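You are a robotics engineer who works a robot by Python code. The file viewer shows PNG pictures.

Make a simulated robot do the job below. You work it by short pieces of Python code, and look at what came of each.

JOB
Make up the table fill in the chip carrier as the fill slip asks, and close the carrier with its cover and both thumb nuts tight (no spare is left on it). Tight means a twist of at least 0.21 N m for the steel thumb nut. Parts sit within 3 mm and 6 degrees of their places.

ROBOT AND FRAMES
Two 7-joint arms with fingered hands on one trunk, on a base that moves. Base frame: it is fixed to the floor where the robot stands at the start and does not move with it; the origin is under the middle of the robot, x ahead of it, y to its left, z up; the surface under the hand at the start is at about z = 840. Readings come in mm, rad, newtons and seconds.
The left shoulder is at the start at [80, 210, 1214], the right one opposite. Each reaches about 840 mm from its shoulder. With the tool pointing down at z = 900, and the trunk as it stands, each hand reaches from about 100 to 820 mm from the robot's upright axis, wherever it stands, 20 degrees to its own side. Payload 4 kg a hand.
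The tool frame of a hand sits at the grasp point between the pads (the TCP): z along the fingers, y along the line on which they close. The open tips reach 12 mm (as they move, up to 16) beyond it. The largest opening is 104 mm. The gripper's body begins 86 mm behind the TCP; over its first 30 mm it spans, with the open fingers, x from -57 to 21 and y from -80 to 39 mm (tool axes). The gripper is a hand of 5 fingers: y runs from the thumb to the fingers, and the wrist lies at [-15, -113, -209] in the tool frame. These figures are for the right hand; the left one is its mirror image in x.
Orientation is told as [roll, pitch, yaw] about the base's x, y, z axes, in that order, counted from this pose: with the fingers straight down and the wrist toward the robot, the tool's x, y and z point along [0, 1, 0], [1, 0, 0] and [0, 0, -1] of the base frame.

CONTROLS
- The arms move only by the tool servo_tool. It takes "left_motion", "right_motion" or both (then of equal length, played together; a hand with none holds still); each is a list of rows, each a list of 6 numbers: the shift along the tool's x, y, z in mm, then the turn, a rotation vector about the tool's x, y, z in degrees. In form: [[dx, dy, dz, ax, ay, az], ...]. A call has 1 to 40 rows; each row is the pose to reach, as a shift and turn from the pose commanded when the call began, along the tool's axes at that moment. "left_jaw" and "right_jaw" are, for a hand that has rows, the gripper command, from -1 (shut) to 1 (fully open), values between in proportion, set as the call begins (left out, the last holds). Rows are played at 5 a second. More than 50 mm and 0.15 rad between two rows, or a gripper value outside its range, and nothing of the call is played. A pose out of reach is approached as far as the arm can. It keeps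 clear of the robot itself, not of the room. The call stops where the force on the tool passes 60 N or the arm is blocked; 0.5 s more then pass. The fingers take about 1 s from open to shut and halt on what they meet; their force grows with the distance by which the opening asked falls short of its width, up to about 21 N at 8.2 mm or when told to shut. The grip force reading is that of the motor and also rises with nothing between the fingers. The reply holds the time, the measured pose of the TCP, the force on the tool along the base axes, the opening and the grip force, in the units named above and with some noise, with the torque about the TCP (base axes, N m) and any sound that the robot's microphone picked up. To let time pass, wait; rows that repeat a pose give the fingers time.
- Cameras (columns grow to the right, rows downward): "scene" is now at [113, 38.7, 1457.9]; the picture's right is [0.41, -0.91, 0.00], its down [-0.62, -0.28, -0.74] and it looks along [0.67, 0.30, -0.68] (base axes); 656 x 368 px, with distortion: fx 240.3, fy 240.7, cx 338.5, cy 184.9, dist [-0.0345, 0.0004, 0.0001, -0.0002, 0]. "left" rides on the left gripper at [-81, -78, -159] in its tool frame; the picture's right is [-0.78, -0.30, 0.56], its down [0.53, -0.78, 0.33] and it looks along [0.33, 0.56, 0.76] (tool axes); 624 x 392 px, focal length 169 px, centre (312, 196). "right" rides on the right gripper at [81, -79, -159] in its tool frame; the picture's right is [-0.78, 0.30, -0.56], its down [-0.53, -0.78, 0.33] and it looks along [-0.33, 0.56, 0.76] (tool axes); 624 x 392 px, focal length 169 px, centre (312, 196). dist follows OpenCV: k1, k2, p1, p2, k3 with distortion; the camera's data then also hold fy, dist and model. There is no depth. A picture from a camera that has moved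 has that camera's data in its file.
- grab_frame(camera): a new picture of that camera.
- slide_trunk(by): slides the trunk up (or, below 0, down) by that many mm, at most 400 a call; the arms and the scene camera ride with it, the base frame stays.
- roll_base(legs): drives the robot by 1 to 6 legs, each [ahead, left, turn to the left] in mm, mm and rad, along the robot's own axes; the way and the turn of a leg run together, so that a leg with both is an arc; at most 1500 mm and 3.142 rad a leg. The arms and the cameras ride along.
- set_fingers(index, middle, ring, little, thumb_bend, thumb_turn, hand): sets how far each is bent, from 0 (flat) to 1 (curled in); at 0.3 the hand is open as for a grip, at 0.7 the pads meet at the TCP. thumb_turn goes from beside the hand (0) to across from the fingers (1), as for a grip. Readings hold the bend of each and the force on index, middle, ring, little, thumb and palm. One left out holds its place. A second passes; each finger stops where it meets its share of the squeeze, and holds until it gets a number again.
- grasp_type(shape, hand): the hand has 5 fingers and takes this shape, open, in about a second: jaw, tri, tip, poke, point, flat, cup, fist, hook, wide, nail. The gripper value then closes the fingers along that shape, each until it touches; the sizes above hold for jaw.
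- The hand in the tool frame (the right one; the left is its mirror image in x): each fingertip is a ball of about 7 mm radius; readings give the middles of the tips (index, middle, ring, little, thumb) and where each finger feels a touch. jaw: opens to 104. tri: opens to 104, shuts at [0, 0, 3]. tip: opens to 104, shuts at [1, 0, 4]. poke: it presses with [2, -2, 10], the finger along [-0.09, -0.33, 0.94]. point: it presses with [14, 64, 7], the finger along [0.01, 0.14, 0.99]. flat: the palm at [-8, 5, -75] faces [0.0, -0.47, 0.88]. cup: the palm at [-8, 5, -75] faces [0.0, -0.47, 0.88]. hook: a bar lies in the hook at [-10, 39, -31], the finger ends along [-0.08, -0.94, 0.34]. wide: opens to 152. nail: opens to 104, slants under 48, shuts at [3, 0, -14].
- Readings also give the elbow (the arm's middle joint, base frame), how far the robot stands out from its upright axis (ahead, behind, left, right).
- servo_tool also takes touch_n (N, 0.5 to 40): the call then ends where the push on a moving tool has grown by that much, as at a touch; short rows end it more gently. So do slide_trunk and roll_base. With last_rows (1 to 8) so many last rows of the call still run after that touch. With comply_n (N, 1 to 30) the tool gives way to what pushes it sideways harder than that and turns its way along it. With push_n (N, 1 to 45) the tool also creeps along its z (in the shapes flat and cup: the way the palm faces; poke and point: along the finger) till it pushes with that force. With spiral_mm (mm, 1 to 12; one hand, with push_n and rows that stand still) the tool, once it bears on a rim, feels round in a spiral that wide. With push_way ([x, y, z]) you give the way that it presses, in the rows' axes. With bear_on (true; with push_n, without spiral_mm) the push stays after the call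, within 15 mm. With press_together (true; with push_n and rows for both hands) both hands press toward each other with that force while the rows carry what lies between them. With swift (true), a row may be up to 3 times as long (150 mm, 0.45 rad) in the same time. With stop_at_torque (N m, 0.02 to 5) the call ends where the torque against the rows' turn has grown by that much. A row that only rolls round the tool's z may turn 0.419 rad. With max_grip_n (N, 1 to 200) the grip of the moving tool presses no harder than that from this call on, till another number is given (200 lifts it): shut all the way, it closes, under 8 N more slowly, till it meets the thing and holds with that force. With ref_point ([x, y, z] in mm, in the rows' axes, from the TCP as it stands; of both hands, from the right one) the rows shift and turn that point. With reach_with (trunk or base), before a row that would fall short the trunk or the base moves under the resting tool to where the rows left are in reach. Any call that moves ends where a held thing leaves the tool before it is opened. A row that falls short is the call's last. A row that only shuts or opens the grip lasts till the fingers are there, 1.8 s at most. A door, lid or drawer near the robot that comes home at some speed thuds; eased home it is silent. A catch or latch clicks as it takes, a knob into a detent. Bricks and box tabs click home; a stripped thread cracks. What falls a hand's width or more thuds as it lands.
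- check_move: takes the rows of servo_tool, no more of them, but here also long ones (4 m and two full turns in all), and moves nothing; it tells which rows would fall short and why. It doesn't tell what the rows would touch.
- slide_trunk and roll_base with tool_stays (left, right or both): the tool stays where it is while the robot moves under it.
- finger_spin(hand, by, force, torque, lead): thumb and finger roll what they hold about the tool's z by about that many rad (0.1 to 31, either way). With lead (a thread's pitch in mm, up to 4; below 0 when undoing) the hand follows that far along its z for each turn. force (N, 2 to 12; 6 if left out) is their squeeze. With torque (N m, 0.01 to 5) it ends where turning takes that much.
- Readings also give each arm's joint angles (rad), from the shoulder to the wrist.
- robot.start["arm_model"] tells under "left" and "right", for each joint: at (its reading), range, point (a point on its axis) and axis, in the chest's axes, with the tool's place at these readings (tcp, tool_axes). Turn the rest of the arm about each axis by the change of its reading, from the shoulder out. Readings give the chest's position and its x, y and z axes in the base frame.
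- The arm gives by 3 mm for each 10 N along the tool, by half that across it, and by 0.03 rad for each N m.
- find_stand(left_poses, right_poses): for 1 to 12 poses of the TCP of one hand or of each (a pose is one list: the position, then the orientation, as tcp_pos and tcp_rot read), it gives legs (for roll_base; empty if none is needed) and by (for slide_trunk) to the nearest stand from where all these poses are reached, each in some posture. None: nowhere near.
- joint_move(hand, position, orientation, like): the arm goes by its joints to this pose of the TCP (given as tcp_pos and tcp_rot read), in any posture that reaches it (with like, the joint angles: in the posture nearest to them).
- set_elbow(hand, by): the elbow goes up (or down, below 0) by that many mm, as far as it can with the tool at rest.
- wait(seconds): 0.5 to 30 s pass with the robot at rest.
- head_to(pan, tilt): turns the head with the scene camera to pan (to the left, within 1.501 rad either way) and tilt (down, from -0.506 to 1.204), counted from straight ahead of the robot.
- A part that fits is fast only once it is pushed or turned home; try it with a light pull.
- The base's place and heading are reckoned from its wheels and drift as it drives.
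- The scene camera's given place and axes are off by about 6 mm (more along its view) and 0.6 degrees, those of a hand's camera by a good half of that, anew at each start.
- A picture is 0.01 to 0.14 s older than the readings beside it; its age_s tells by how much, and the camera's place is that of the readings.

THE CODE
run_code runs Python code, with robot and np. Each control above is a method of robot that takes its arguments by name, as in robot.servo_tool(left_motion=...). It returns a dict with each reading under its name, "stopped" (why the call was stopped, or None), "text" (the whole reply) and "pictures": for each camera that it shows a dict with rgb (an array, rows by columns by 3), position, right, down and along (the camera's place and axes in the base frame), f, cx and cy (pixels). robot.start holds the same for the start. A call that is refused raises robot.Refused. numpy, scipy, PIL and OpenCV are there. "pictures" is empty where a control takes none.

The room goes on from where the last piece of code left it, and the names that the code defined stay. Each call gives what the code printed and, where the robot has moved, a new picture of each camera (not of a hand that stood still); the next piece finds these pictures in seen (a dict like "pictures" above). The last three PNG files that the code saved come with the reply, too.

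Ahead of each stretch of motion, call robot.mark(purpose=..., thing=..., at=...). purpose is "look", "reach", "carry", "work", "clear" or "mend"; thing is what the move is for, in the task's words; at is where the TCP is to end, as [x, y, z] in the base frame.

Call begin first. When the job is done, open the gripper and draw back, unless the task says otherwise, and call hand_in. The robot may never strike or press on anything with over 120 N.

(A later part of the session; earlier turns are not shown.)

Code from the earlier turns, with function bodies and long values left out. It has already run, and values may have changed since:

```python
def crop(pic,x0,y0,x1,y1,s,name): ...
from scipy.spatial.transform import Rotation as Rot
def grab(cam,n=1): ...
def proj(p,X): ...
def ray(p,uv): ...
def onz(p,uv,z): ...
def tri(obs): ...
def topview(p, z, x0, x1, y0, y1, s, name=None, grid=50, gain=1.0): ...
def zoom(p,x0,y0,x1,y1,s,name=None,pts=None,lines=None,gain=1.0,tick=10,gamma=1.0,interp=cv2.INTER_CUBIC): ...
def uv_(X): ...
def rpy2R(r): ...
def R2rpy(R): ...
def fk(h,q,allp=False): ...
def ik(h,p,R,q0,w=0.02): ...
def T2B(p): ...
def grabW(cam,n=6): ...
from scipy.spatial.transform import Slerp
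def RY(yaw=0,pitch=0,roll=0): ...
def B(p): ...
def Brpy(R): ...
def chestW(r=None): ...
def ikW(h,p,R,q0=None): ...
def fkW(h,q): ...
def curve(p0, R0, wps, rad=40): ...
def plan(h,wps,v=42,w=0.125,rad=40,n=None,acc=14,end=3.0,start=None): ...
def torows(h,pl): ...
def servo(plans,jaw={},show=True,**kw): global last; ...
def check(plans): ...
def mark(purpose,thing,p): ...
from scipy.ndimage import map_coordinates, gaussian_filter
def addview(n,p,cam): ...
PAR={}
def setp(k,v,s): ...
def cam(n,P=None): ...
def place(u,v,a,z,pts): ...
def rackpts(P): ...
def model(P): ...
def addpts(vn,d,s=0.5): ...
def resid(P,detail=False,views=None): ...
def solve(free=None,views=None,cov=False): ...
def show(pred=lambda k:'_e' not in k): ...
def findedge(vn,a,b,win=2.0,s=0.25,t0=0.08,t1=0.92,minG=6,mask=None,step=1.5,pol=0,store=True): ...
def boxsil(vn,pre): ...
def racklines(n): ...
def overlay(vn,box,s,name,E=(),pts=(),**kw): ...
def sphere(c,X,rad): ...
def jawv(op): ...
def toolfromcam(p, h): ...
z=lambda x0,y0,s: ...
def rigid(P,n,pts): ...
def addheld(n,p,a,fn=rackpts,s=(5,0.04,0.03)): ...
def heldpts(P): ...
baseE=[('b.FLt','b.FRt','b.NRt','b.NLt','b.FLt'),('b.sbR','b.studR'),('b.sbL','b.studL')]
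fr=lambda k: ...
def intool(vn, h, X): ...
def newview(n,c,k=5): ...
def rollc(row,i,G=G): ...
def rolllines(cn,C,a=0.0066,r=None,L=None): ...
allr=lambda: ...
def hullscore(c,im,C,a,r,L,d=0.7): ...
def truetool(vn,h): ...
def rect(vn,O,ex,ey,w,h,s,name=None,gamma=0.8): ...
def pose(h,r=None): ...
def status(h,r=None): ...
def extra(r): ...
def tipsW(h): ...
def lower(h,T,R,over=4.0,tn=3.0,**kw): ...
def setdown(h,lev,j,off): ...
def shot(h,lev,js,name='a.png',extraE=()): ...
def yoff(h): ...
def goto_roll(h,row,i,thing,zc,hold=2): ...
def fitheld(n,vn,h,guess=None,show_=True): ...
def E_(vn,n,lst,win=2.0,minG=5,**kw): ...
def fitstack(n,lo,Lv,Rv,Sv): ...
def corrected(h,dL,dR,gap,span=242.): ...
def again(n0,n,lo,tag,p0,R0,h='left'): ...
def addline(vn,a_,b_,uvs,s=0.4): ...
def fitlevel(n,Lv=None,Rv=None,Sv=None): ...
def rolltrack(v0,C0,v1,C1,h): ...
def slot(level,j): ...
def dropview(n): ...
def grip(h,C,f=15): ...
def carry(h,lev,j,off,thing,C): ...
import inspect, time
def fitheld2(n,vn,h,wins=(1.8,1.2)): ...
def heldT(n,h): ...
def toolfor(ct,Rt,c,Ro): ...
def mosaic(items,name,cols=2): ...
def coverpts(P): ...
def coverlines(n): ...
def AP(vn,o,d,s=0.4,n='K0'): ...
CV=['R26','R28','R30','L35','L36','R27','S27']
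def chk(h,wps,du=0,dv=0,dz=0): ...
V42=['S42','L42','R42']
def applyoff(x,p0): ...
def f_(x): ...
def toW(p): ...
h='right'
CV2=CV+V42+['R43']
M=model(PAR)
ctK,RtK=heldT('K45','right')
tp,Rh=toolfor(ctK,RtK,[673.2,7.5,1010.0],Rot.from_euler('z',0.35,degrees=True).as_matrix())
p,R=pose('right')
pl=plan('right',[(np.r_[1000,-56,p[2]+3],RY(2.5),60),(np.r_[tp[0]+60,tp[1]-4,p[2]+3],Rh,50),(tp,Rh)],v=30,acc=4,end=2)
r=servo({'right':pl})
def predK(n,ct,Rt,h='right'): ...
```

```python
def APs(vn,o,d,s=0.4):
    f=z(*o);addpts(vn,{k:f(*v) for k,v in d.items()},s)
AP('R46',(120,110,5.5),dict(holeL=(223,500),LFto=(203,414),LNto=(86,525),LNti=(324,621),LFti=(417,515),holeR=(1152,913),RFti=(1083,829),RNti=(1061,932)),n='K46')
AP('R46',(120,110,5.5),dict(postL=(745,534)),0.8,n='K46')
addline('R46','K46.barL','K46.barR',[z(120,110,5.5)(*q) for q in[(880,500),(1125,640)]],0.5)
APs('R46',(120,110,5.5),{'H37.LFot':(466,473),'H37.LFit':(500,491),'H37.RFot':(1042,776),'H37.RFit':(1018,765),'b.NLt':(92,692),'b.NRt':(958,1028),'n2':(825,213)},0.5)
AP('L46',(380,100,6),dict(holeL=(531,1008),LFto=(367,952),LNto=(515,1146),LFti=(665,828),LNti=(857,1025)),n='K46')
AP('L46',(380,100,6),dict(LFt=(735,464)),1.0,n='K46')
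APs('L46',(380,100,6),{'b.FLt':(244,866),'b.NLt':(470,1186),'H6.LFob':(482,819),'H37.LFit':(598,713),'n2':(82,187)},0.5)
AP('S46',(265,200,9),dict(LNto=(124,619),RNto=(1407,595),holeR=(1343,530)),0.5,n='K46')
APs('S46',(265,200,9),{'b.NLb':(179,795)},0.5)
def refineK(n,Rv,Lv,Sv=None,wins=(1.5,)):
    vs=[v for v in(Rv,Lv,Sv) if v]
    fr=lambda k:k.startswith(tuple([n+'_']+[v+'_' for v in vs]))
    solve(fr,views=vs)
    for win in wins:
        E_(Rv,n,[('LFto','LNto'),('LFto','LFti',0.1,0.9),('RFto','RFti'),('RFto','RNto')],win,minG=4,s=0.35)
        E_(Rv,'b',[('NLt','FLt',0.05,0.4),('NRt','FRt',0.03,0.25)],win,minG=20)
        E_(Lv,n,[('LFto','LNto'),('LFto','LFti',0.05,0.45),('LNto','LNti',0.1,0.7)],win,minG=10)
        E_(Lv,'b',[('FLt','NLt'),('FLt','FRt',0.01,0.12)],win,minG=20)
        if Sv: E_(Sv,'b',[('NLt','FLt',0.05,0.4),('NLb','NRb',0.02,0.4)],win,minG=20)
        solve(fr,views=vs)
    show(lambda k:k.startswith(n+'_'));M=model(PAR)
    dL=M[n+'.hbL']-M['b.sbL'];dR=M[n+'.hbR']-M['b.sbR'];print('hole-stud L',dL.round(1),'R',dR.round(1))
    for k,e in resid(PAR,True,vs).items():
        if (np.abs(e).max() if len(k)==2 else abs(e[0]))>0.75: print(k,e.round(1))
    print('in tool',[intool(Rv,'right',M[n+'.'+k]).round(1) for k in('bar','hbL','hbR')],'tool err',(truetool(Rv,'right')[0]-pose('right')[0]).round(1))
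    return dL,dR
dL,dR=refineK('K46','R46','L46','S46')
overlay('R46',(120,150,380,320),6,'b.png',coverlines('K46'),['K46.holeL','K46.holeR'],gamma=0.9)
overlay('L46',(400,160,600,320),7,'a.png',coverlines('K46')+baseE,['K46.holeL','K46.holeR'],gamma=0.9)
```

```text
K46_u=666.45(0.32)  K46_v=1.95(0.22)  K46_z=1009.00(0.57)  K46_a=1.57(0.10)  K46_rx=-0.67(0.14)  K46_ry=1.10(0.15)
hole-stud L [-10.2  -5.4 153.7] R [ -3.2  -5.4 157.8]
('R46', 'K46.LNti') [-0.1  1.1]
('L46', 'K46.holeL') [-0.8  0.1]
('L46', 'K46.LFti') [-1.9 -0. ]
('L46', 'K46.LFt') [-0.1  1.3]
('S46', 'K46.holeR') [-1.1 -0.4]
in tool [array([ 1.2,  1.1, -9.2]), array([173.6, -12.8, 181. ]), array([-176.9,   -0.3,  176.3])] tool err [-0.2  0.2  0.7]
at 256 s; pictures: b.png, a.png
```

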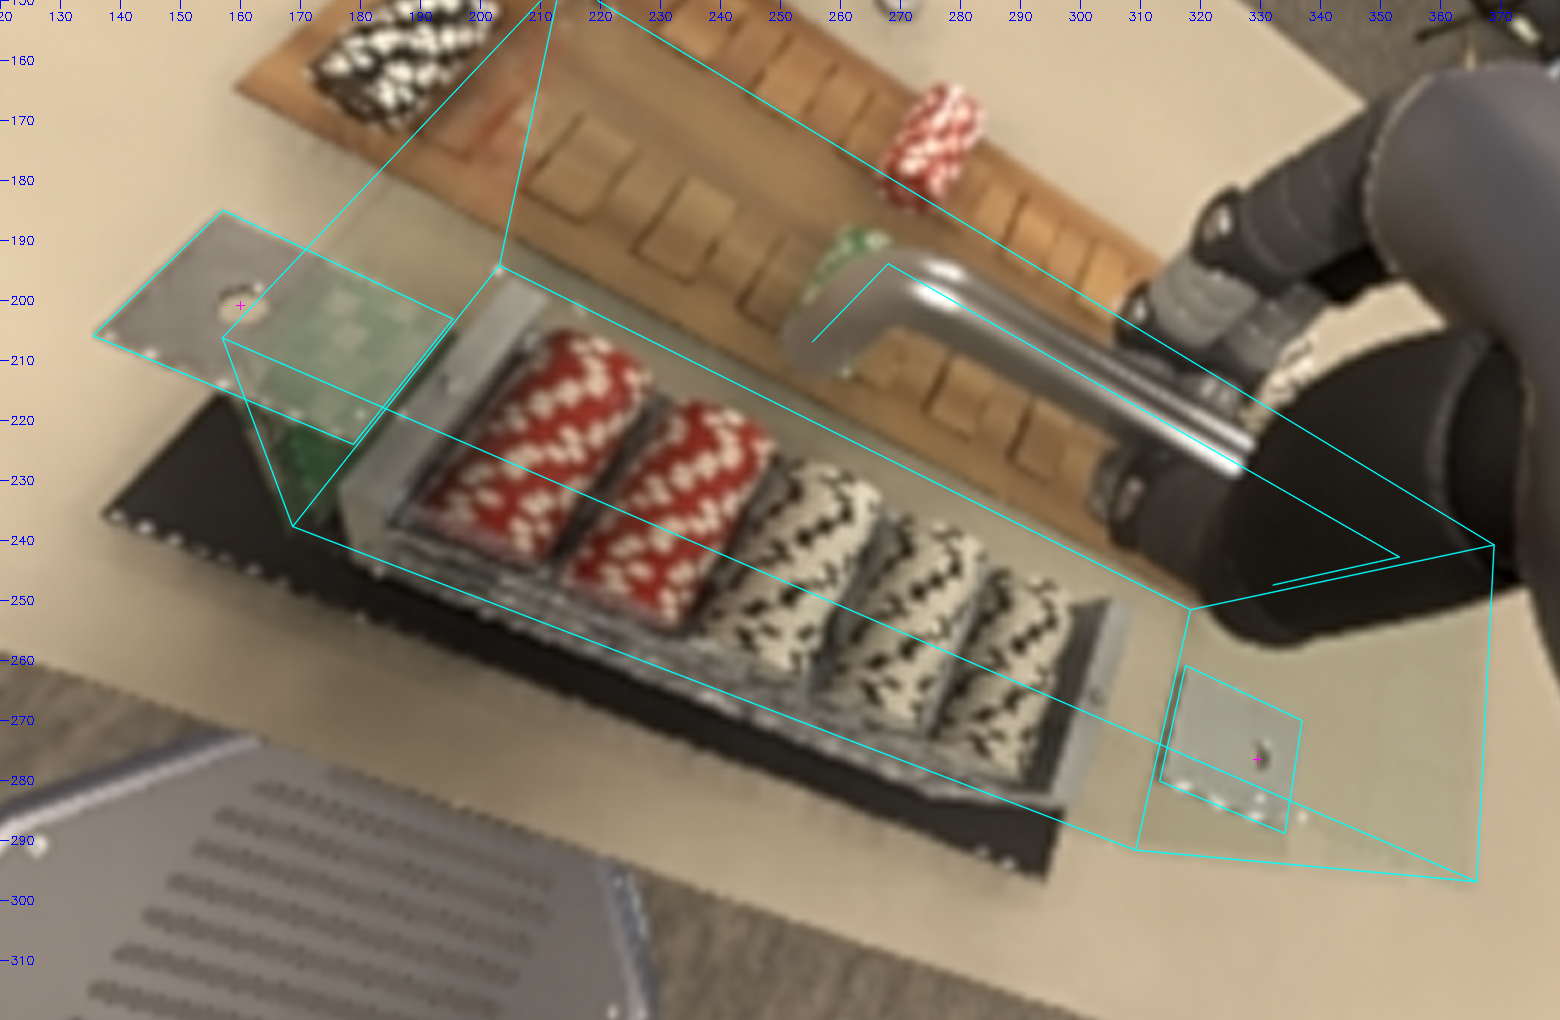

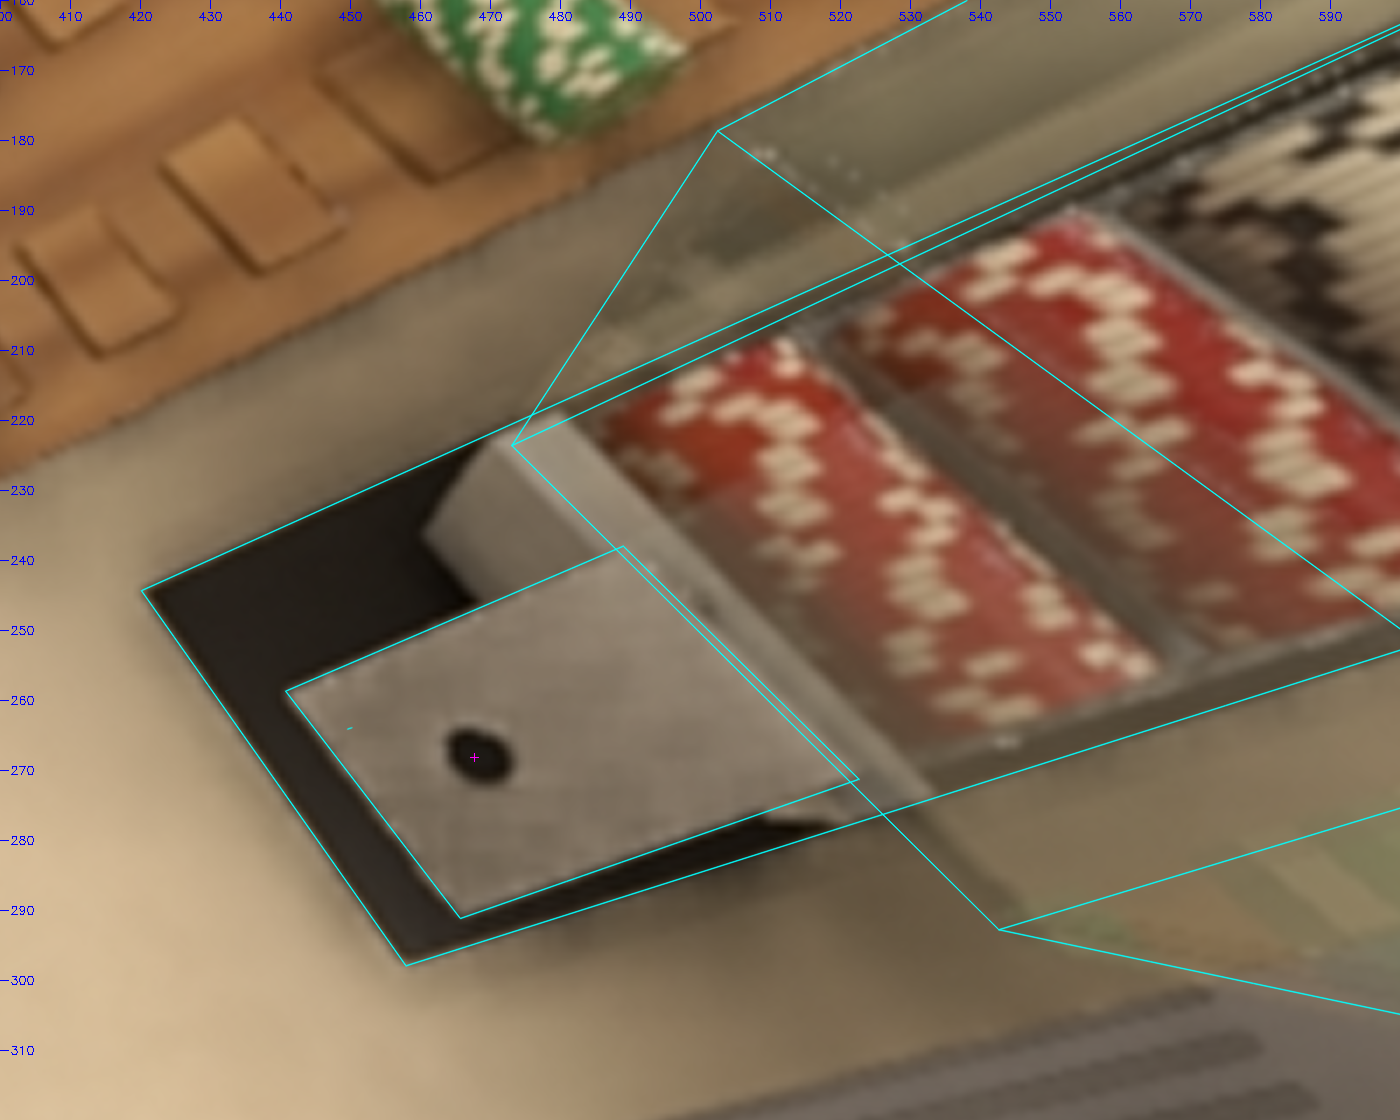

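```python
ctK,RtK=heldT('K46','right')
tp,Rh=toolfor(ctK,RtK,[673.2,7.4,999.0],Rot.from_euler('xyz',[0,0.6,0.35],degrees=True).as_matrix())
print(tp,np.degrees(R2rpy(Rh)))
pl=plan('right',[(tp,Rh)],v=4,acc=1.5,end=1)
r=servo({'right':pl})
print(r['right_joint angles'])
def blob(vn,X,rad,dark=True,sg=1.0):
    c=cam(vn);q=proj(c,X);g=c['f32'].mean(2);x0,y0=int(q[0]),int(q[1]);W=rad+4
    sub=g[y0-W:y0+W+1,x0-W:x0+W+1];b=gaussian_filter(sub,sg)*(1 if dark else -1)
    yy,xx=np.mgrid[-W:W+1,-W:W+1];b2=np.where(np.hypot(xx,yy)<=4.5,b,1e9);j,i=np.unravel_index(b2.argmin(),b.shape)
    ring=b[(np.hypot(xx-xx[j,i],yy-yy[j,i])>rad)&(np.hypot(xx-xx[j,i],yy-yy[j,i])<rad+2)];th=(np.median(ring)+b[j,i])/2
    w=np.clip((th-b)/(th-b[j,i])*3+0.5,0,1)*(np.hypot(xx-xx[j,i],yy-yy[j,i])<=rad+1.5)
    return np.array([x0+(w*xx).sum()/w.sum(),y0+(w*yy).sum()/w.sum()])
def lookK(tag,ct,Rt,scene=True):
    Rv,Lv=newview('R'+tag,'right',4),newview('L'+tag,'left',4);Sv=newview('S'+tag,'scene',4)
    predK('K'+tag,ct,Rt)
    overlay(Rv,(120,150,380,320),6,'b.png',[],['K'+tag+'.'+k for k in('holeL','holeR','LFto','LNto','postL','RFti')],gamma=0.9)
    overlay(Lv,(400,160,600,320),7,'a.png',[],['K'+tag+'.'+k for k in('holeL','LFto','LNto','LFt')],gamma=0.9)
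    overlay(Sv,(265,200,435,310),9,'c.png',[],['K'+tag+'.'+k for k in('holeR','LNto','RNto')],gamma=0.9)
lookK('47',ctK,RtK)
```

```text
[ 674.52    6.26 1177.07] [ 0.77 -1.73 -1.6 ]
t 257.1 rows 5 stopped None 
  right p=[ 674.1    6.7 1178.3] rpy=[ 0.47 -1.88 -1.67] rd=[-4.2  1.1 -2.7] F=[ 0.2 -0.8 -6.9] T=[ 0.03 -0.01  0.  ] open=5.3 grip=18.4 ff=[7.0, 6.8, 0.1, 0.0, 12.8, 0.0] elbow=[ 453. -187. 1162.] touch=[[8.8, 7.0, -2.1], [-8.1, 5.9, -1.3], None, None, [-0.3, -5.1, -2.9]]
[-0.689, 0.028, -0.389, 2.295, -0.625, -1.904, 0.782]
at 257 s; pictures: scene, right, b.png, a.png, c.png
```

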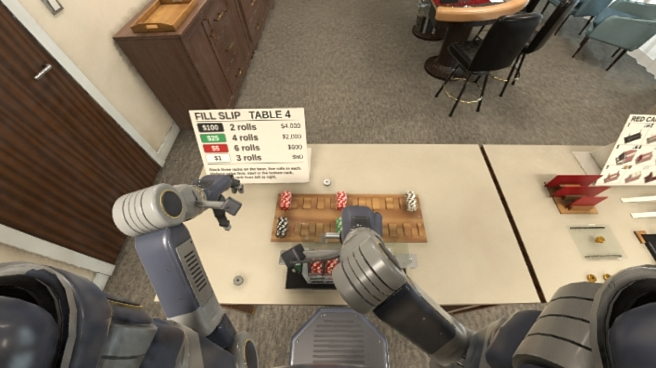

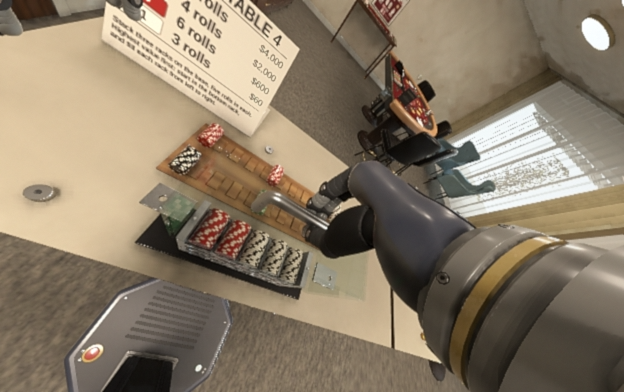

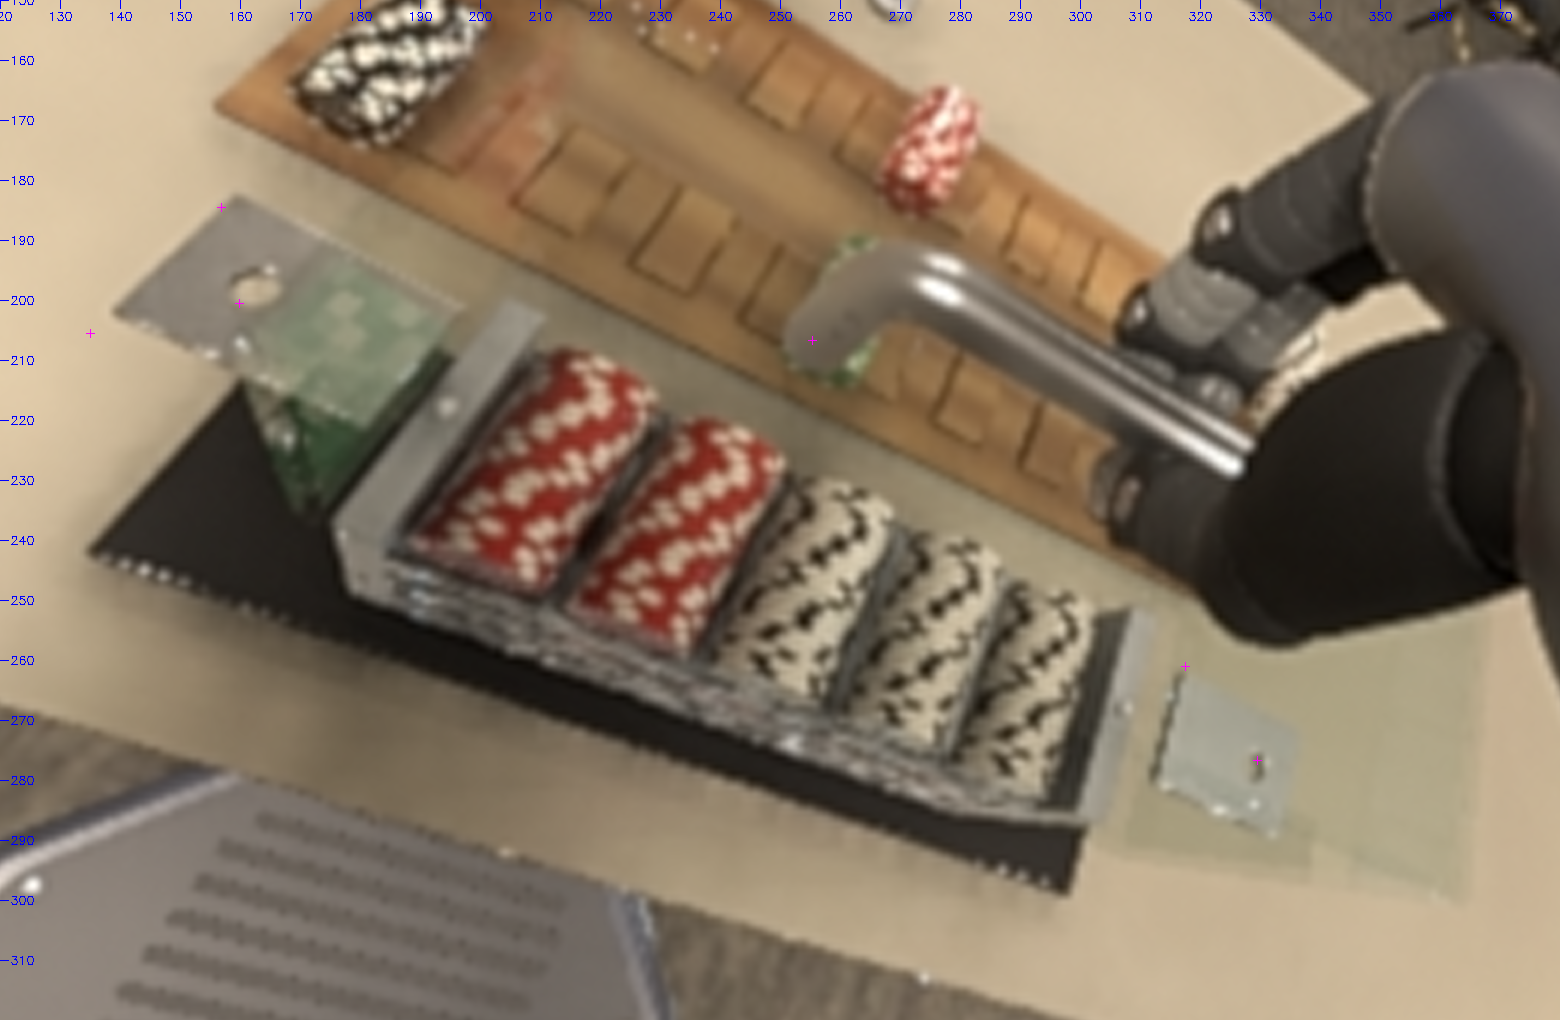

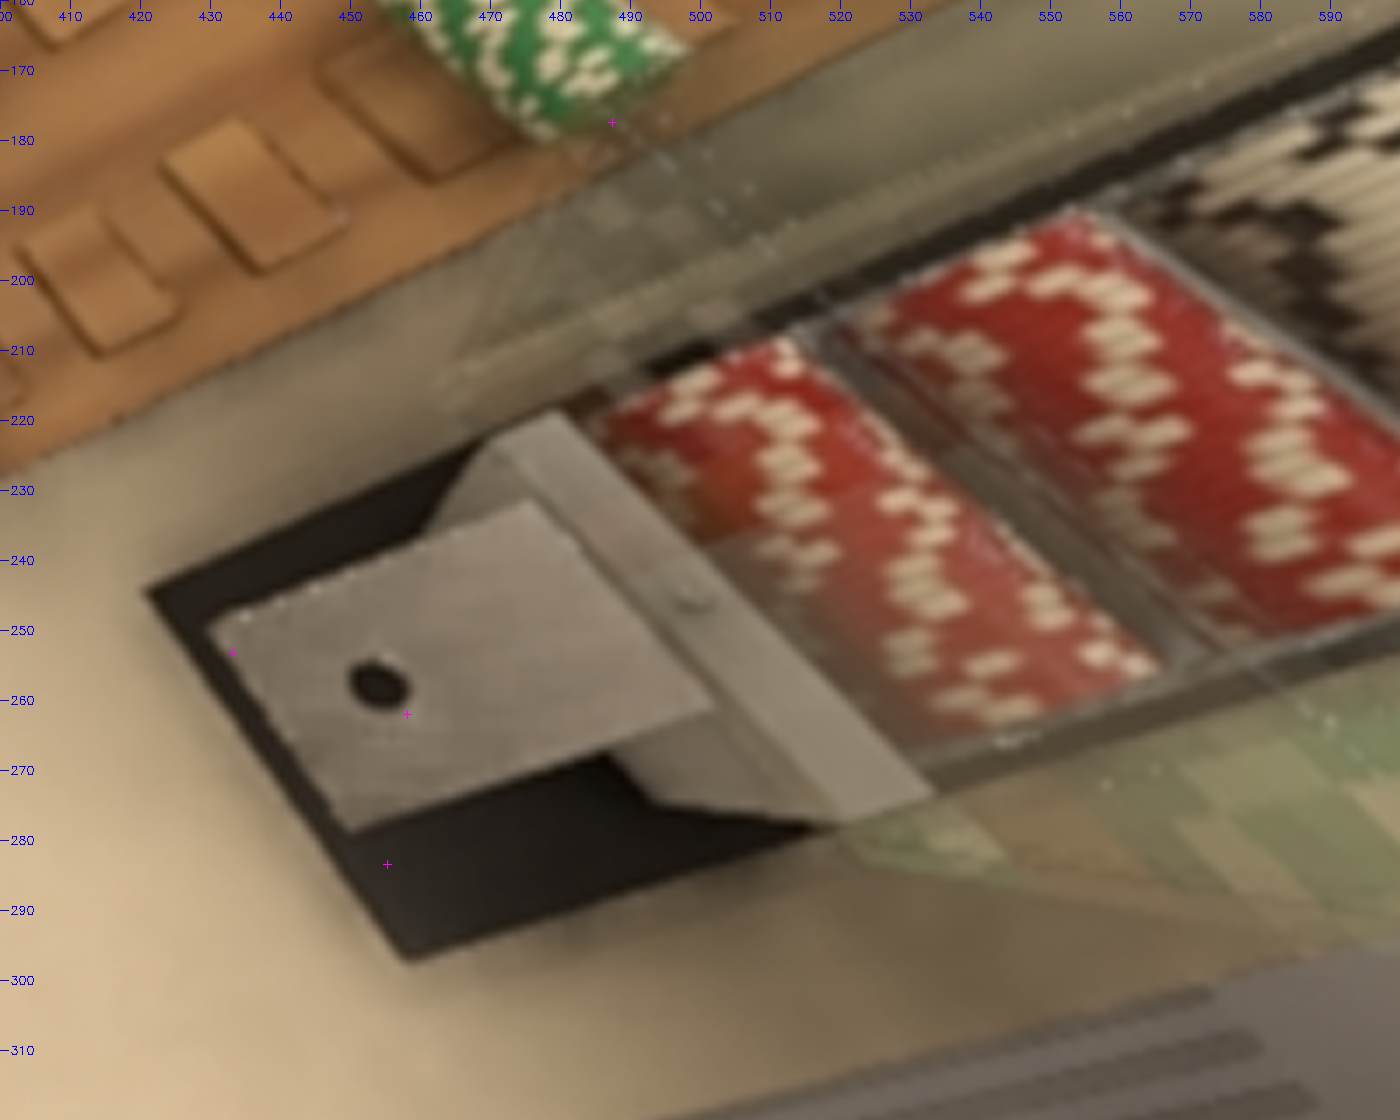

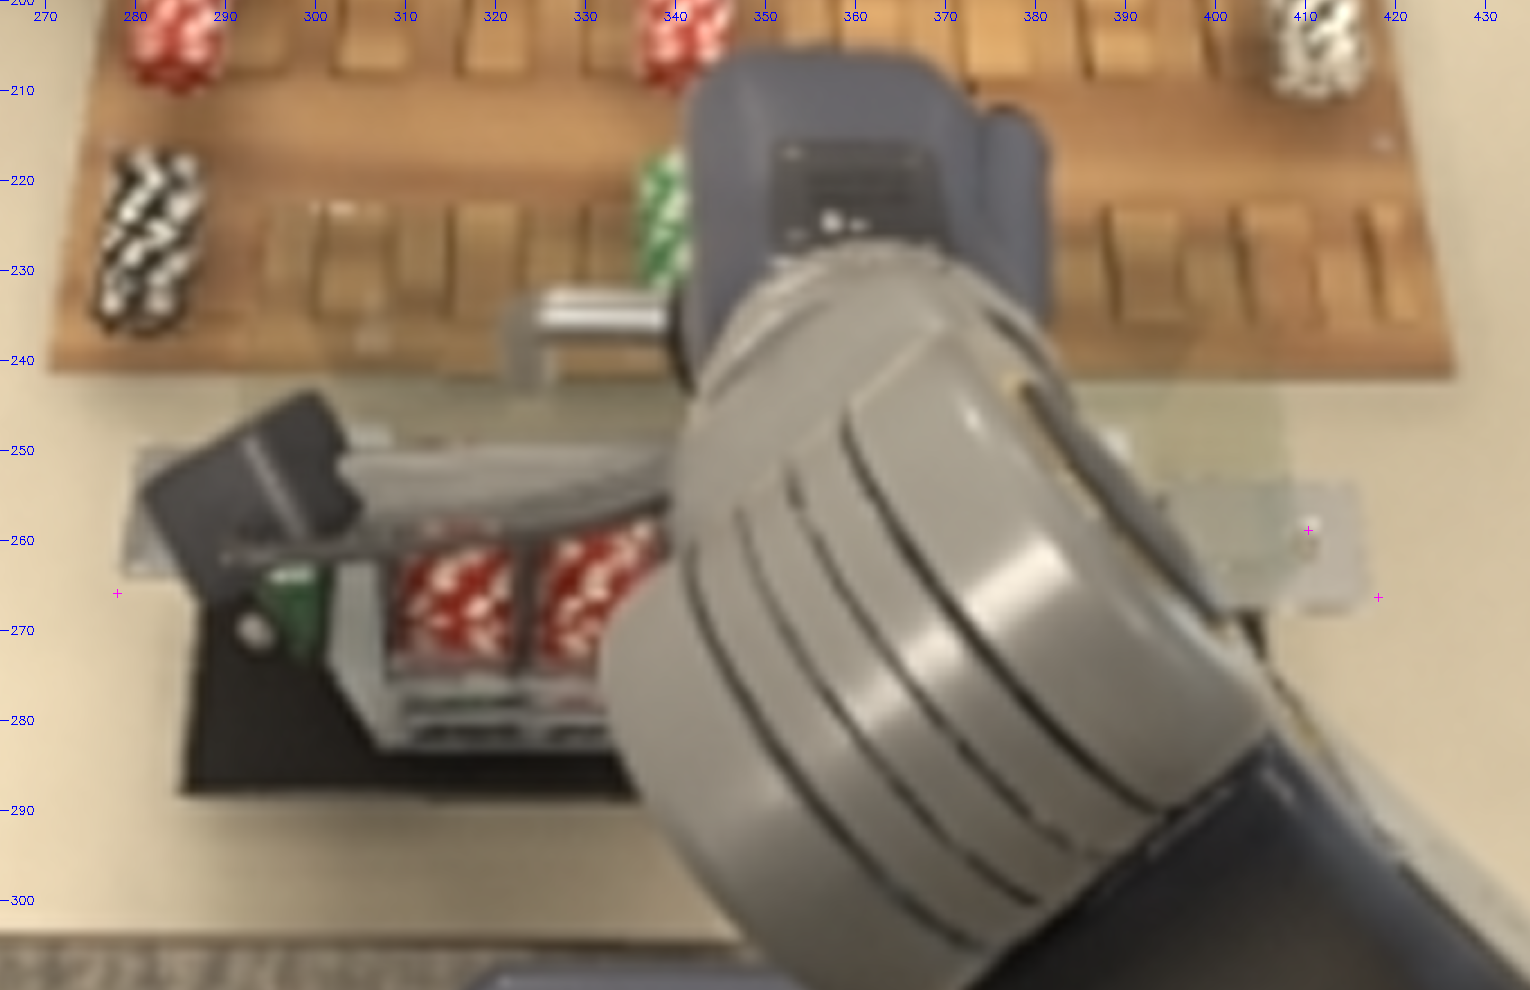

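```python
q0=z(400,160,7)(380,685)
def holepx(p,q0,W=9):
    g=p['rgb'].astype(float).mean(2);x0,y0=int(q0[0]),int(q0[1]);sub=g[y0-W:y0+W+1,x0-W:x0+W+1]
    th=(sub.min()+np.median(sub))/2;w=np.clip((th-sub)/(th-sub.min())*2+0.5,0,1);yy,xx=np.mgrid[-W:W+1,-W:W+1];w=w*(np.hypot(xx,yy)<=W)
    return np.array([x0+(w*xx).sum()/w.sum(),y0+(w*yy).sum()/w.sum()])
for i in range(8):
    g=robot.grab_frame(camera='left');print(g.get('clock'),holepx(g['pictures']['left'],q0).round(2));time.sleep(0.1)
print(q0)
```

```text
None [453.97 257.99]
None [453.97 257.99]
None [453.98 258.  ]
None [453.98 257.99]
None [453.98 257.99]
None [453.98 257.99]
None [453.98 257.99]
None [453.98 258.  ]
(454.2857142857143, 257.8571428571429)
at 257 s; pictures: none, as the robot has not moved
```

```python
barpx=proj(cam('R46'),model(PAR)['K46.bar'])
n='K47'
AP('R47',(120,150,6),dict(holeL=(255,288),LFto=(238,195),LNto=(111,314),LNti=(369,423),LFti=(466,303),holeR=(1252,766),RFti=(1186,672),RNti=(1158,787)),n=n)
AP('R47',(120,150,6),dict(postL=(818,337)),0.8,n=n);addpts('R47',{n+'.bar':barpx},0.6)
APs('R47',(120,150,6),{'H37.LFot':(505,296),'H37.LFit':(544,316),'H37.RFot':(1157,617),'H37.RFit':(1131,606),'b.NLt':(88,552),'b.NRt':(1069,897)},0.5)
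AP('L47',(400,160,7),dict(holeL=(378,686),LFto=(207,627),LNto=(350,833),LFti=(531,497),LNti=(716,705)),n=n)
APs('L47',(400,160,7),{'b.FLt':(143,593),'b.NLt':(409,965),'H37.LFit':(556,409),'H37.LNit':(935,792),'H6.LFob':(421,533)},0.5)
AP('S47',(265,200,9),dict(LFto=(137,449),LNto=(122,577),RFto=(1356,482),RNto=(1373,612)),0.5,n=n)
APs('S47',(265,200,9),{'b.NLb':(179,795)},0.5)
dL,dR=refineK(n,'R47','L47','S47')
def rimgap(n):
    M=model(PAR);c=np.array([PAR[f'{n}_{k}'] for k in 'uvz']);Ro=Rot.from_euler('xyz',[PAR[n+'_rx'],PAR[n+'_ry'],PAR[n+'_a']]).as_matrix()
    for k in('LFot','LNot','RFot','RNot'):
        q=Ro.T@(M['H37.'+k]-c);print(k,'gap to outer wall u,v:',round(PAR['c_w']-abs(q[0]),1),round(PAR['c_l']-abs(q[1]),1),'depth',round(q[2],1))
rimgap(n)
overlay('R47',(120,150,380,320),6,'b.png',coverlines(n),[n+'.holeL',n+'.holeR'],gamma=0.9)
overlay('L47',(400,160,600,320),7,'a.png',coverlines(n)+baseE,[n+'.holeL'],gamma=0.9)
```

```text
K47_u=673.60(0.31)  K47_v=7.27(0.21)  K47_z=998.61(0.57)  K47_a=-1.04(0.10)  K47_rx=-0.12(0.13)  K47_ry=0.21(0.23)
hole-stud L [  5.   0. 145.] R [ -4.1  -0.2 145.7]
('R47', 'K47.LNti') [-1.4  0.9]
('L47', 'K47.LFti') [-1.1  0.1]
('L47', 'K47.LNti') [-0.   0.9]
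in tool [array([ 0.9,  1.1, -9.4]), array([174.1,  -7.6, 180.5]), array([-176.6,   -3.4,  176.6])] tool err [-0.6  0.1 -1.1]
LFot gap to outer wall u,v: 8.9 5.5 depth -9.4
LNot gap to outer wall u,v: 1.3 7.2 depth -9.8
RFot gap to outer wall u,v: 3.1 9.0 depth -9.6
RNot gap to outer wall u,v: 7.1 7.3 depth -9.9
at 257 s; pictures: b.png, a.png
```

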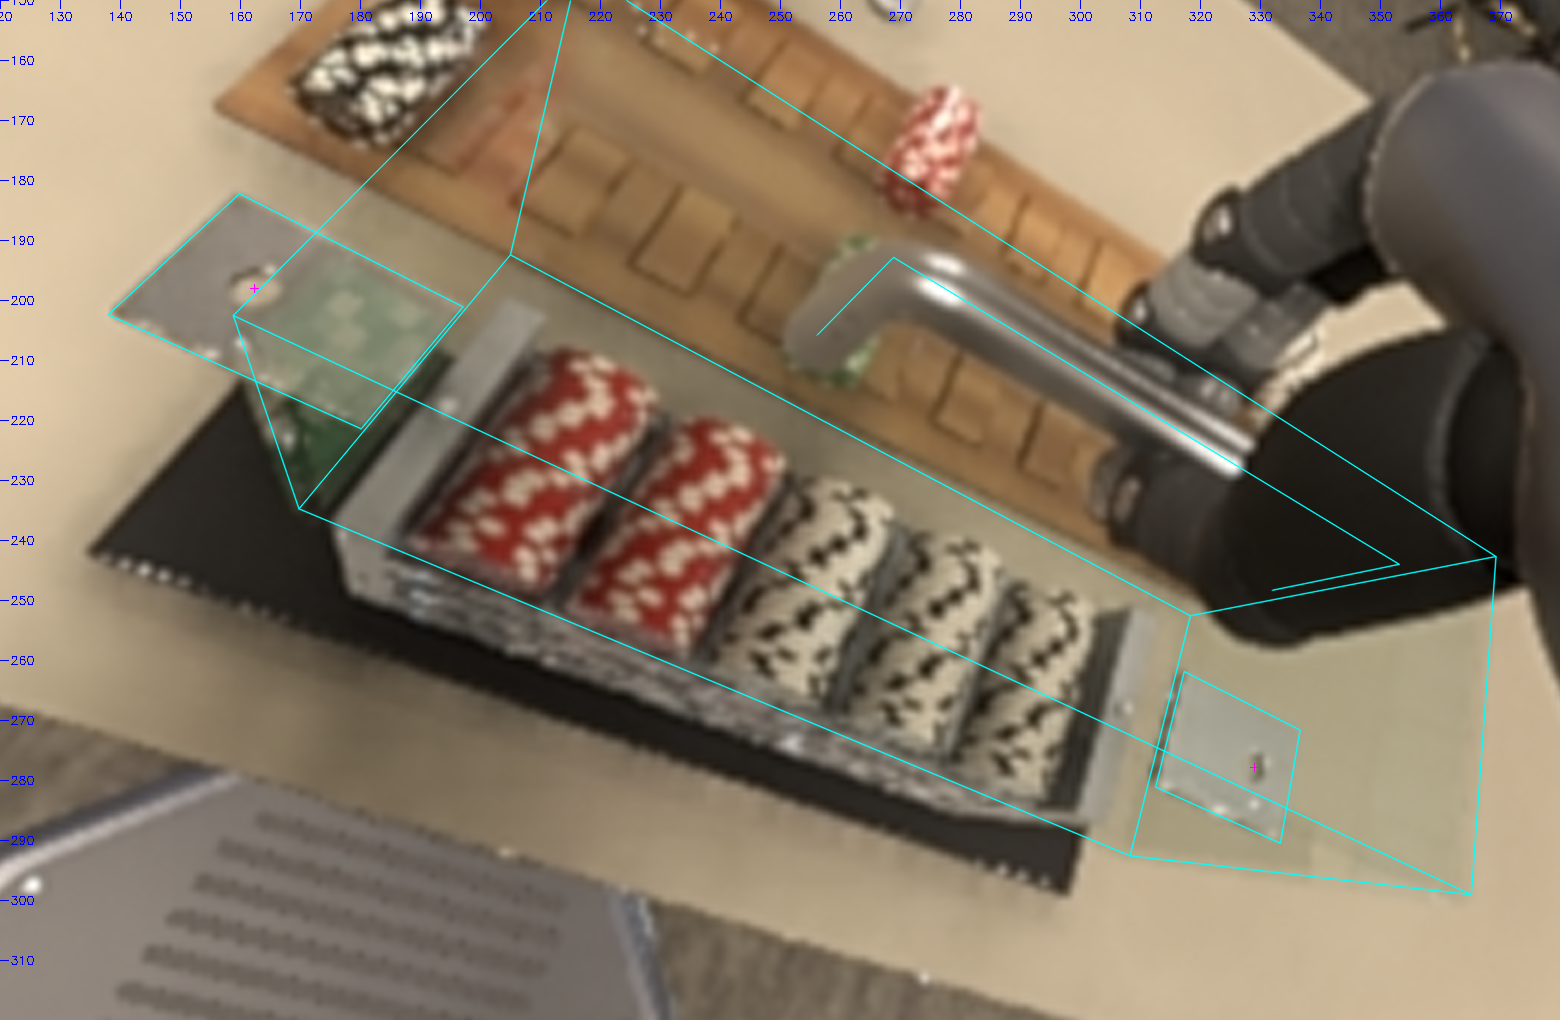

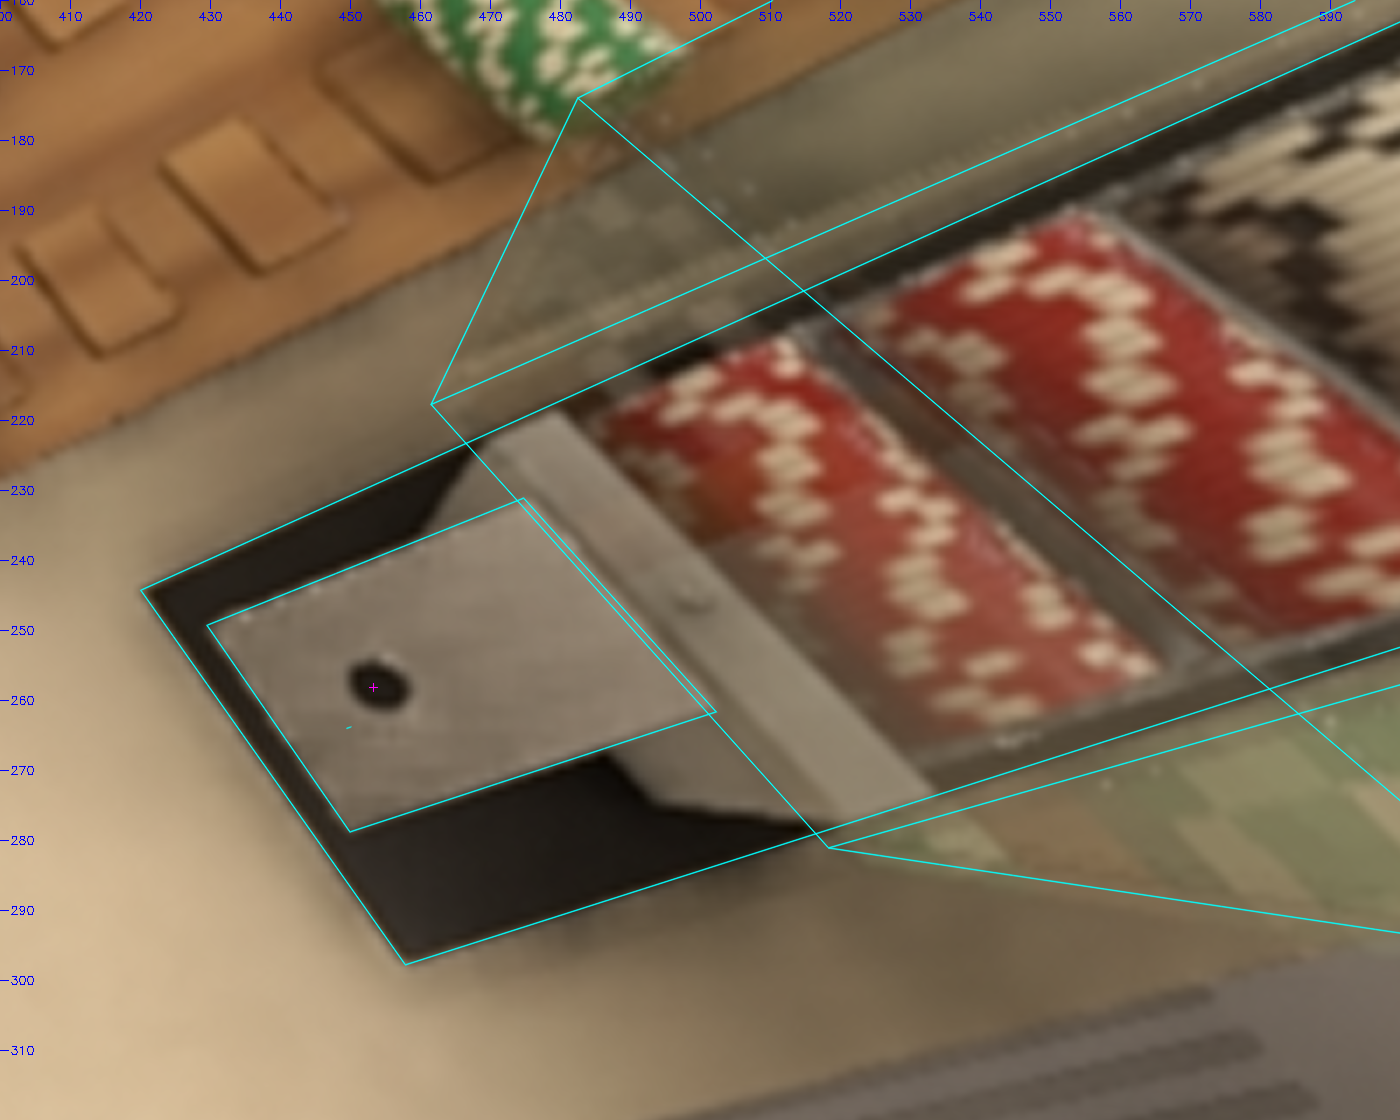

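```python
ctK,RtK=heldT('K47','right')
tp,Rh=toolfor(ctK,RtK,[673.0,7.6,994.0],Rot.from_euler('xyz',[-0.05,0.2,0.1],degrees=True).as_matrix())
p,R=pose('right');sl=Slerp([0,1],Rot.from_matrix(np.stack([R,Rh])))
pl=[(p+(tp-p)*f,sl(f).as_matrix()) for f in(0.15,0.45,0.8,1.0)]
r=servo({'right':pl})
lookK('48',ctK,RtK)
```

```text
t 258.2 rows 4 stopped None 
  right p=[ 672.9    7.4 1172.9] rpy=[ 0.99 -1.44 -0.76] rd=[-3.1  1.6 -0.3] F=[-0.   0.4 -7.4] T=[ 0.04 -0.01  0.  ] open=5.3 grip=17.3 ff=[6.8, 7.2, 0.0, 0.0, 12.6, 0.0] elbow=[ 448. -191. 1164.] touch=[[9.0, 6.8, -2.3], [-7.7, 6.0, -0.5], None, None, [-0.3, -5.4, -3.0]]
at 258 s; pictures: scene, right, b.png, a.png, c.png
```

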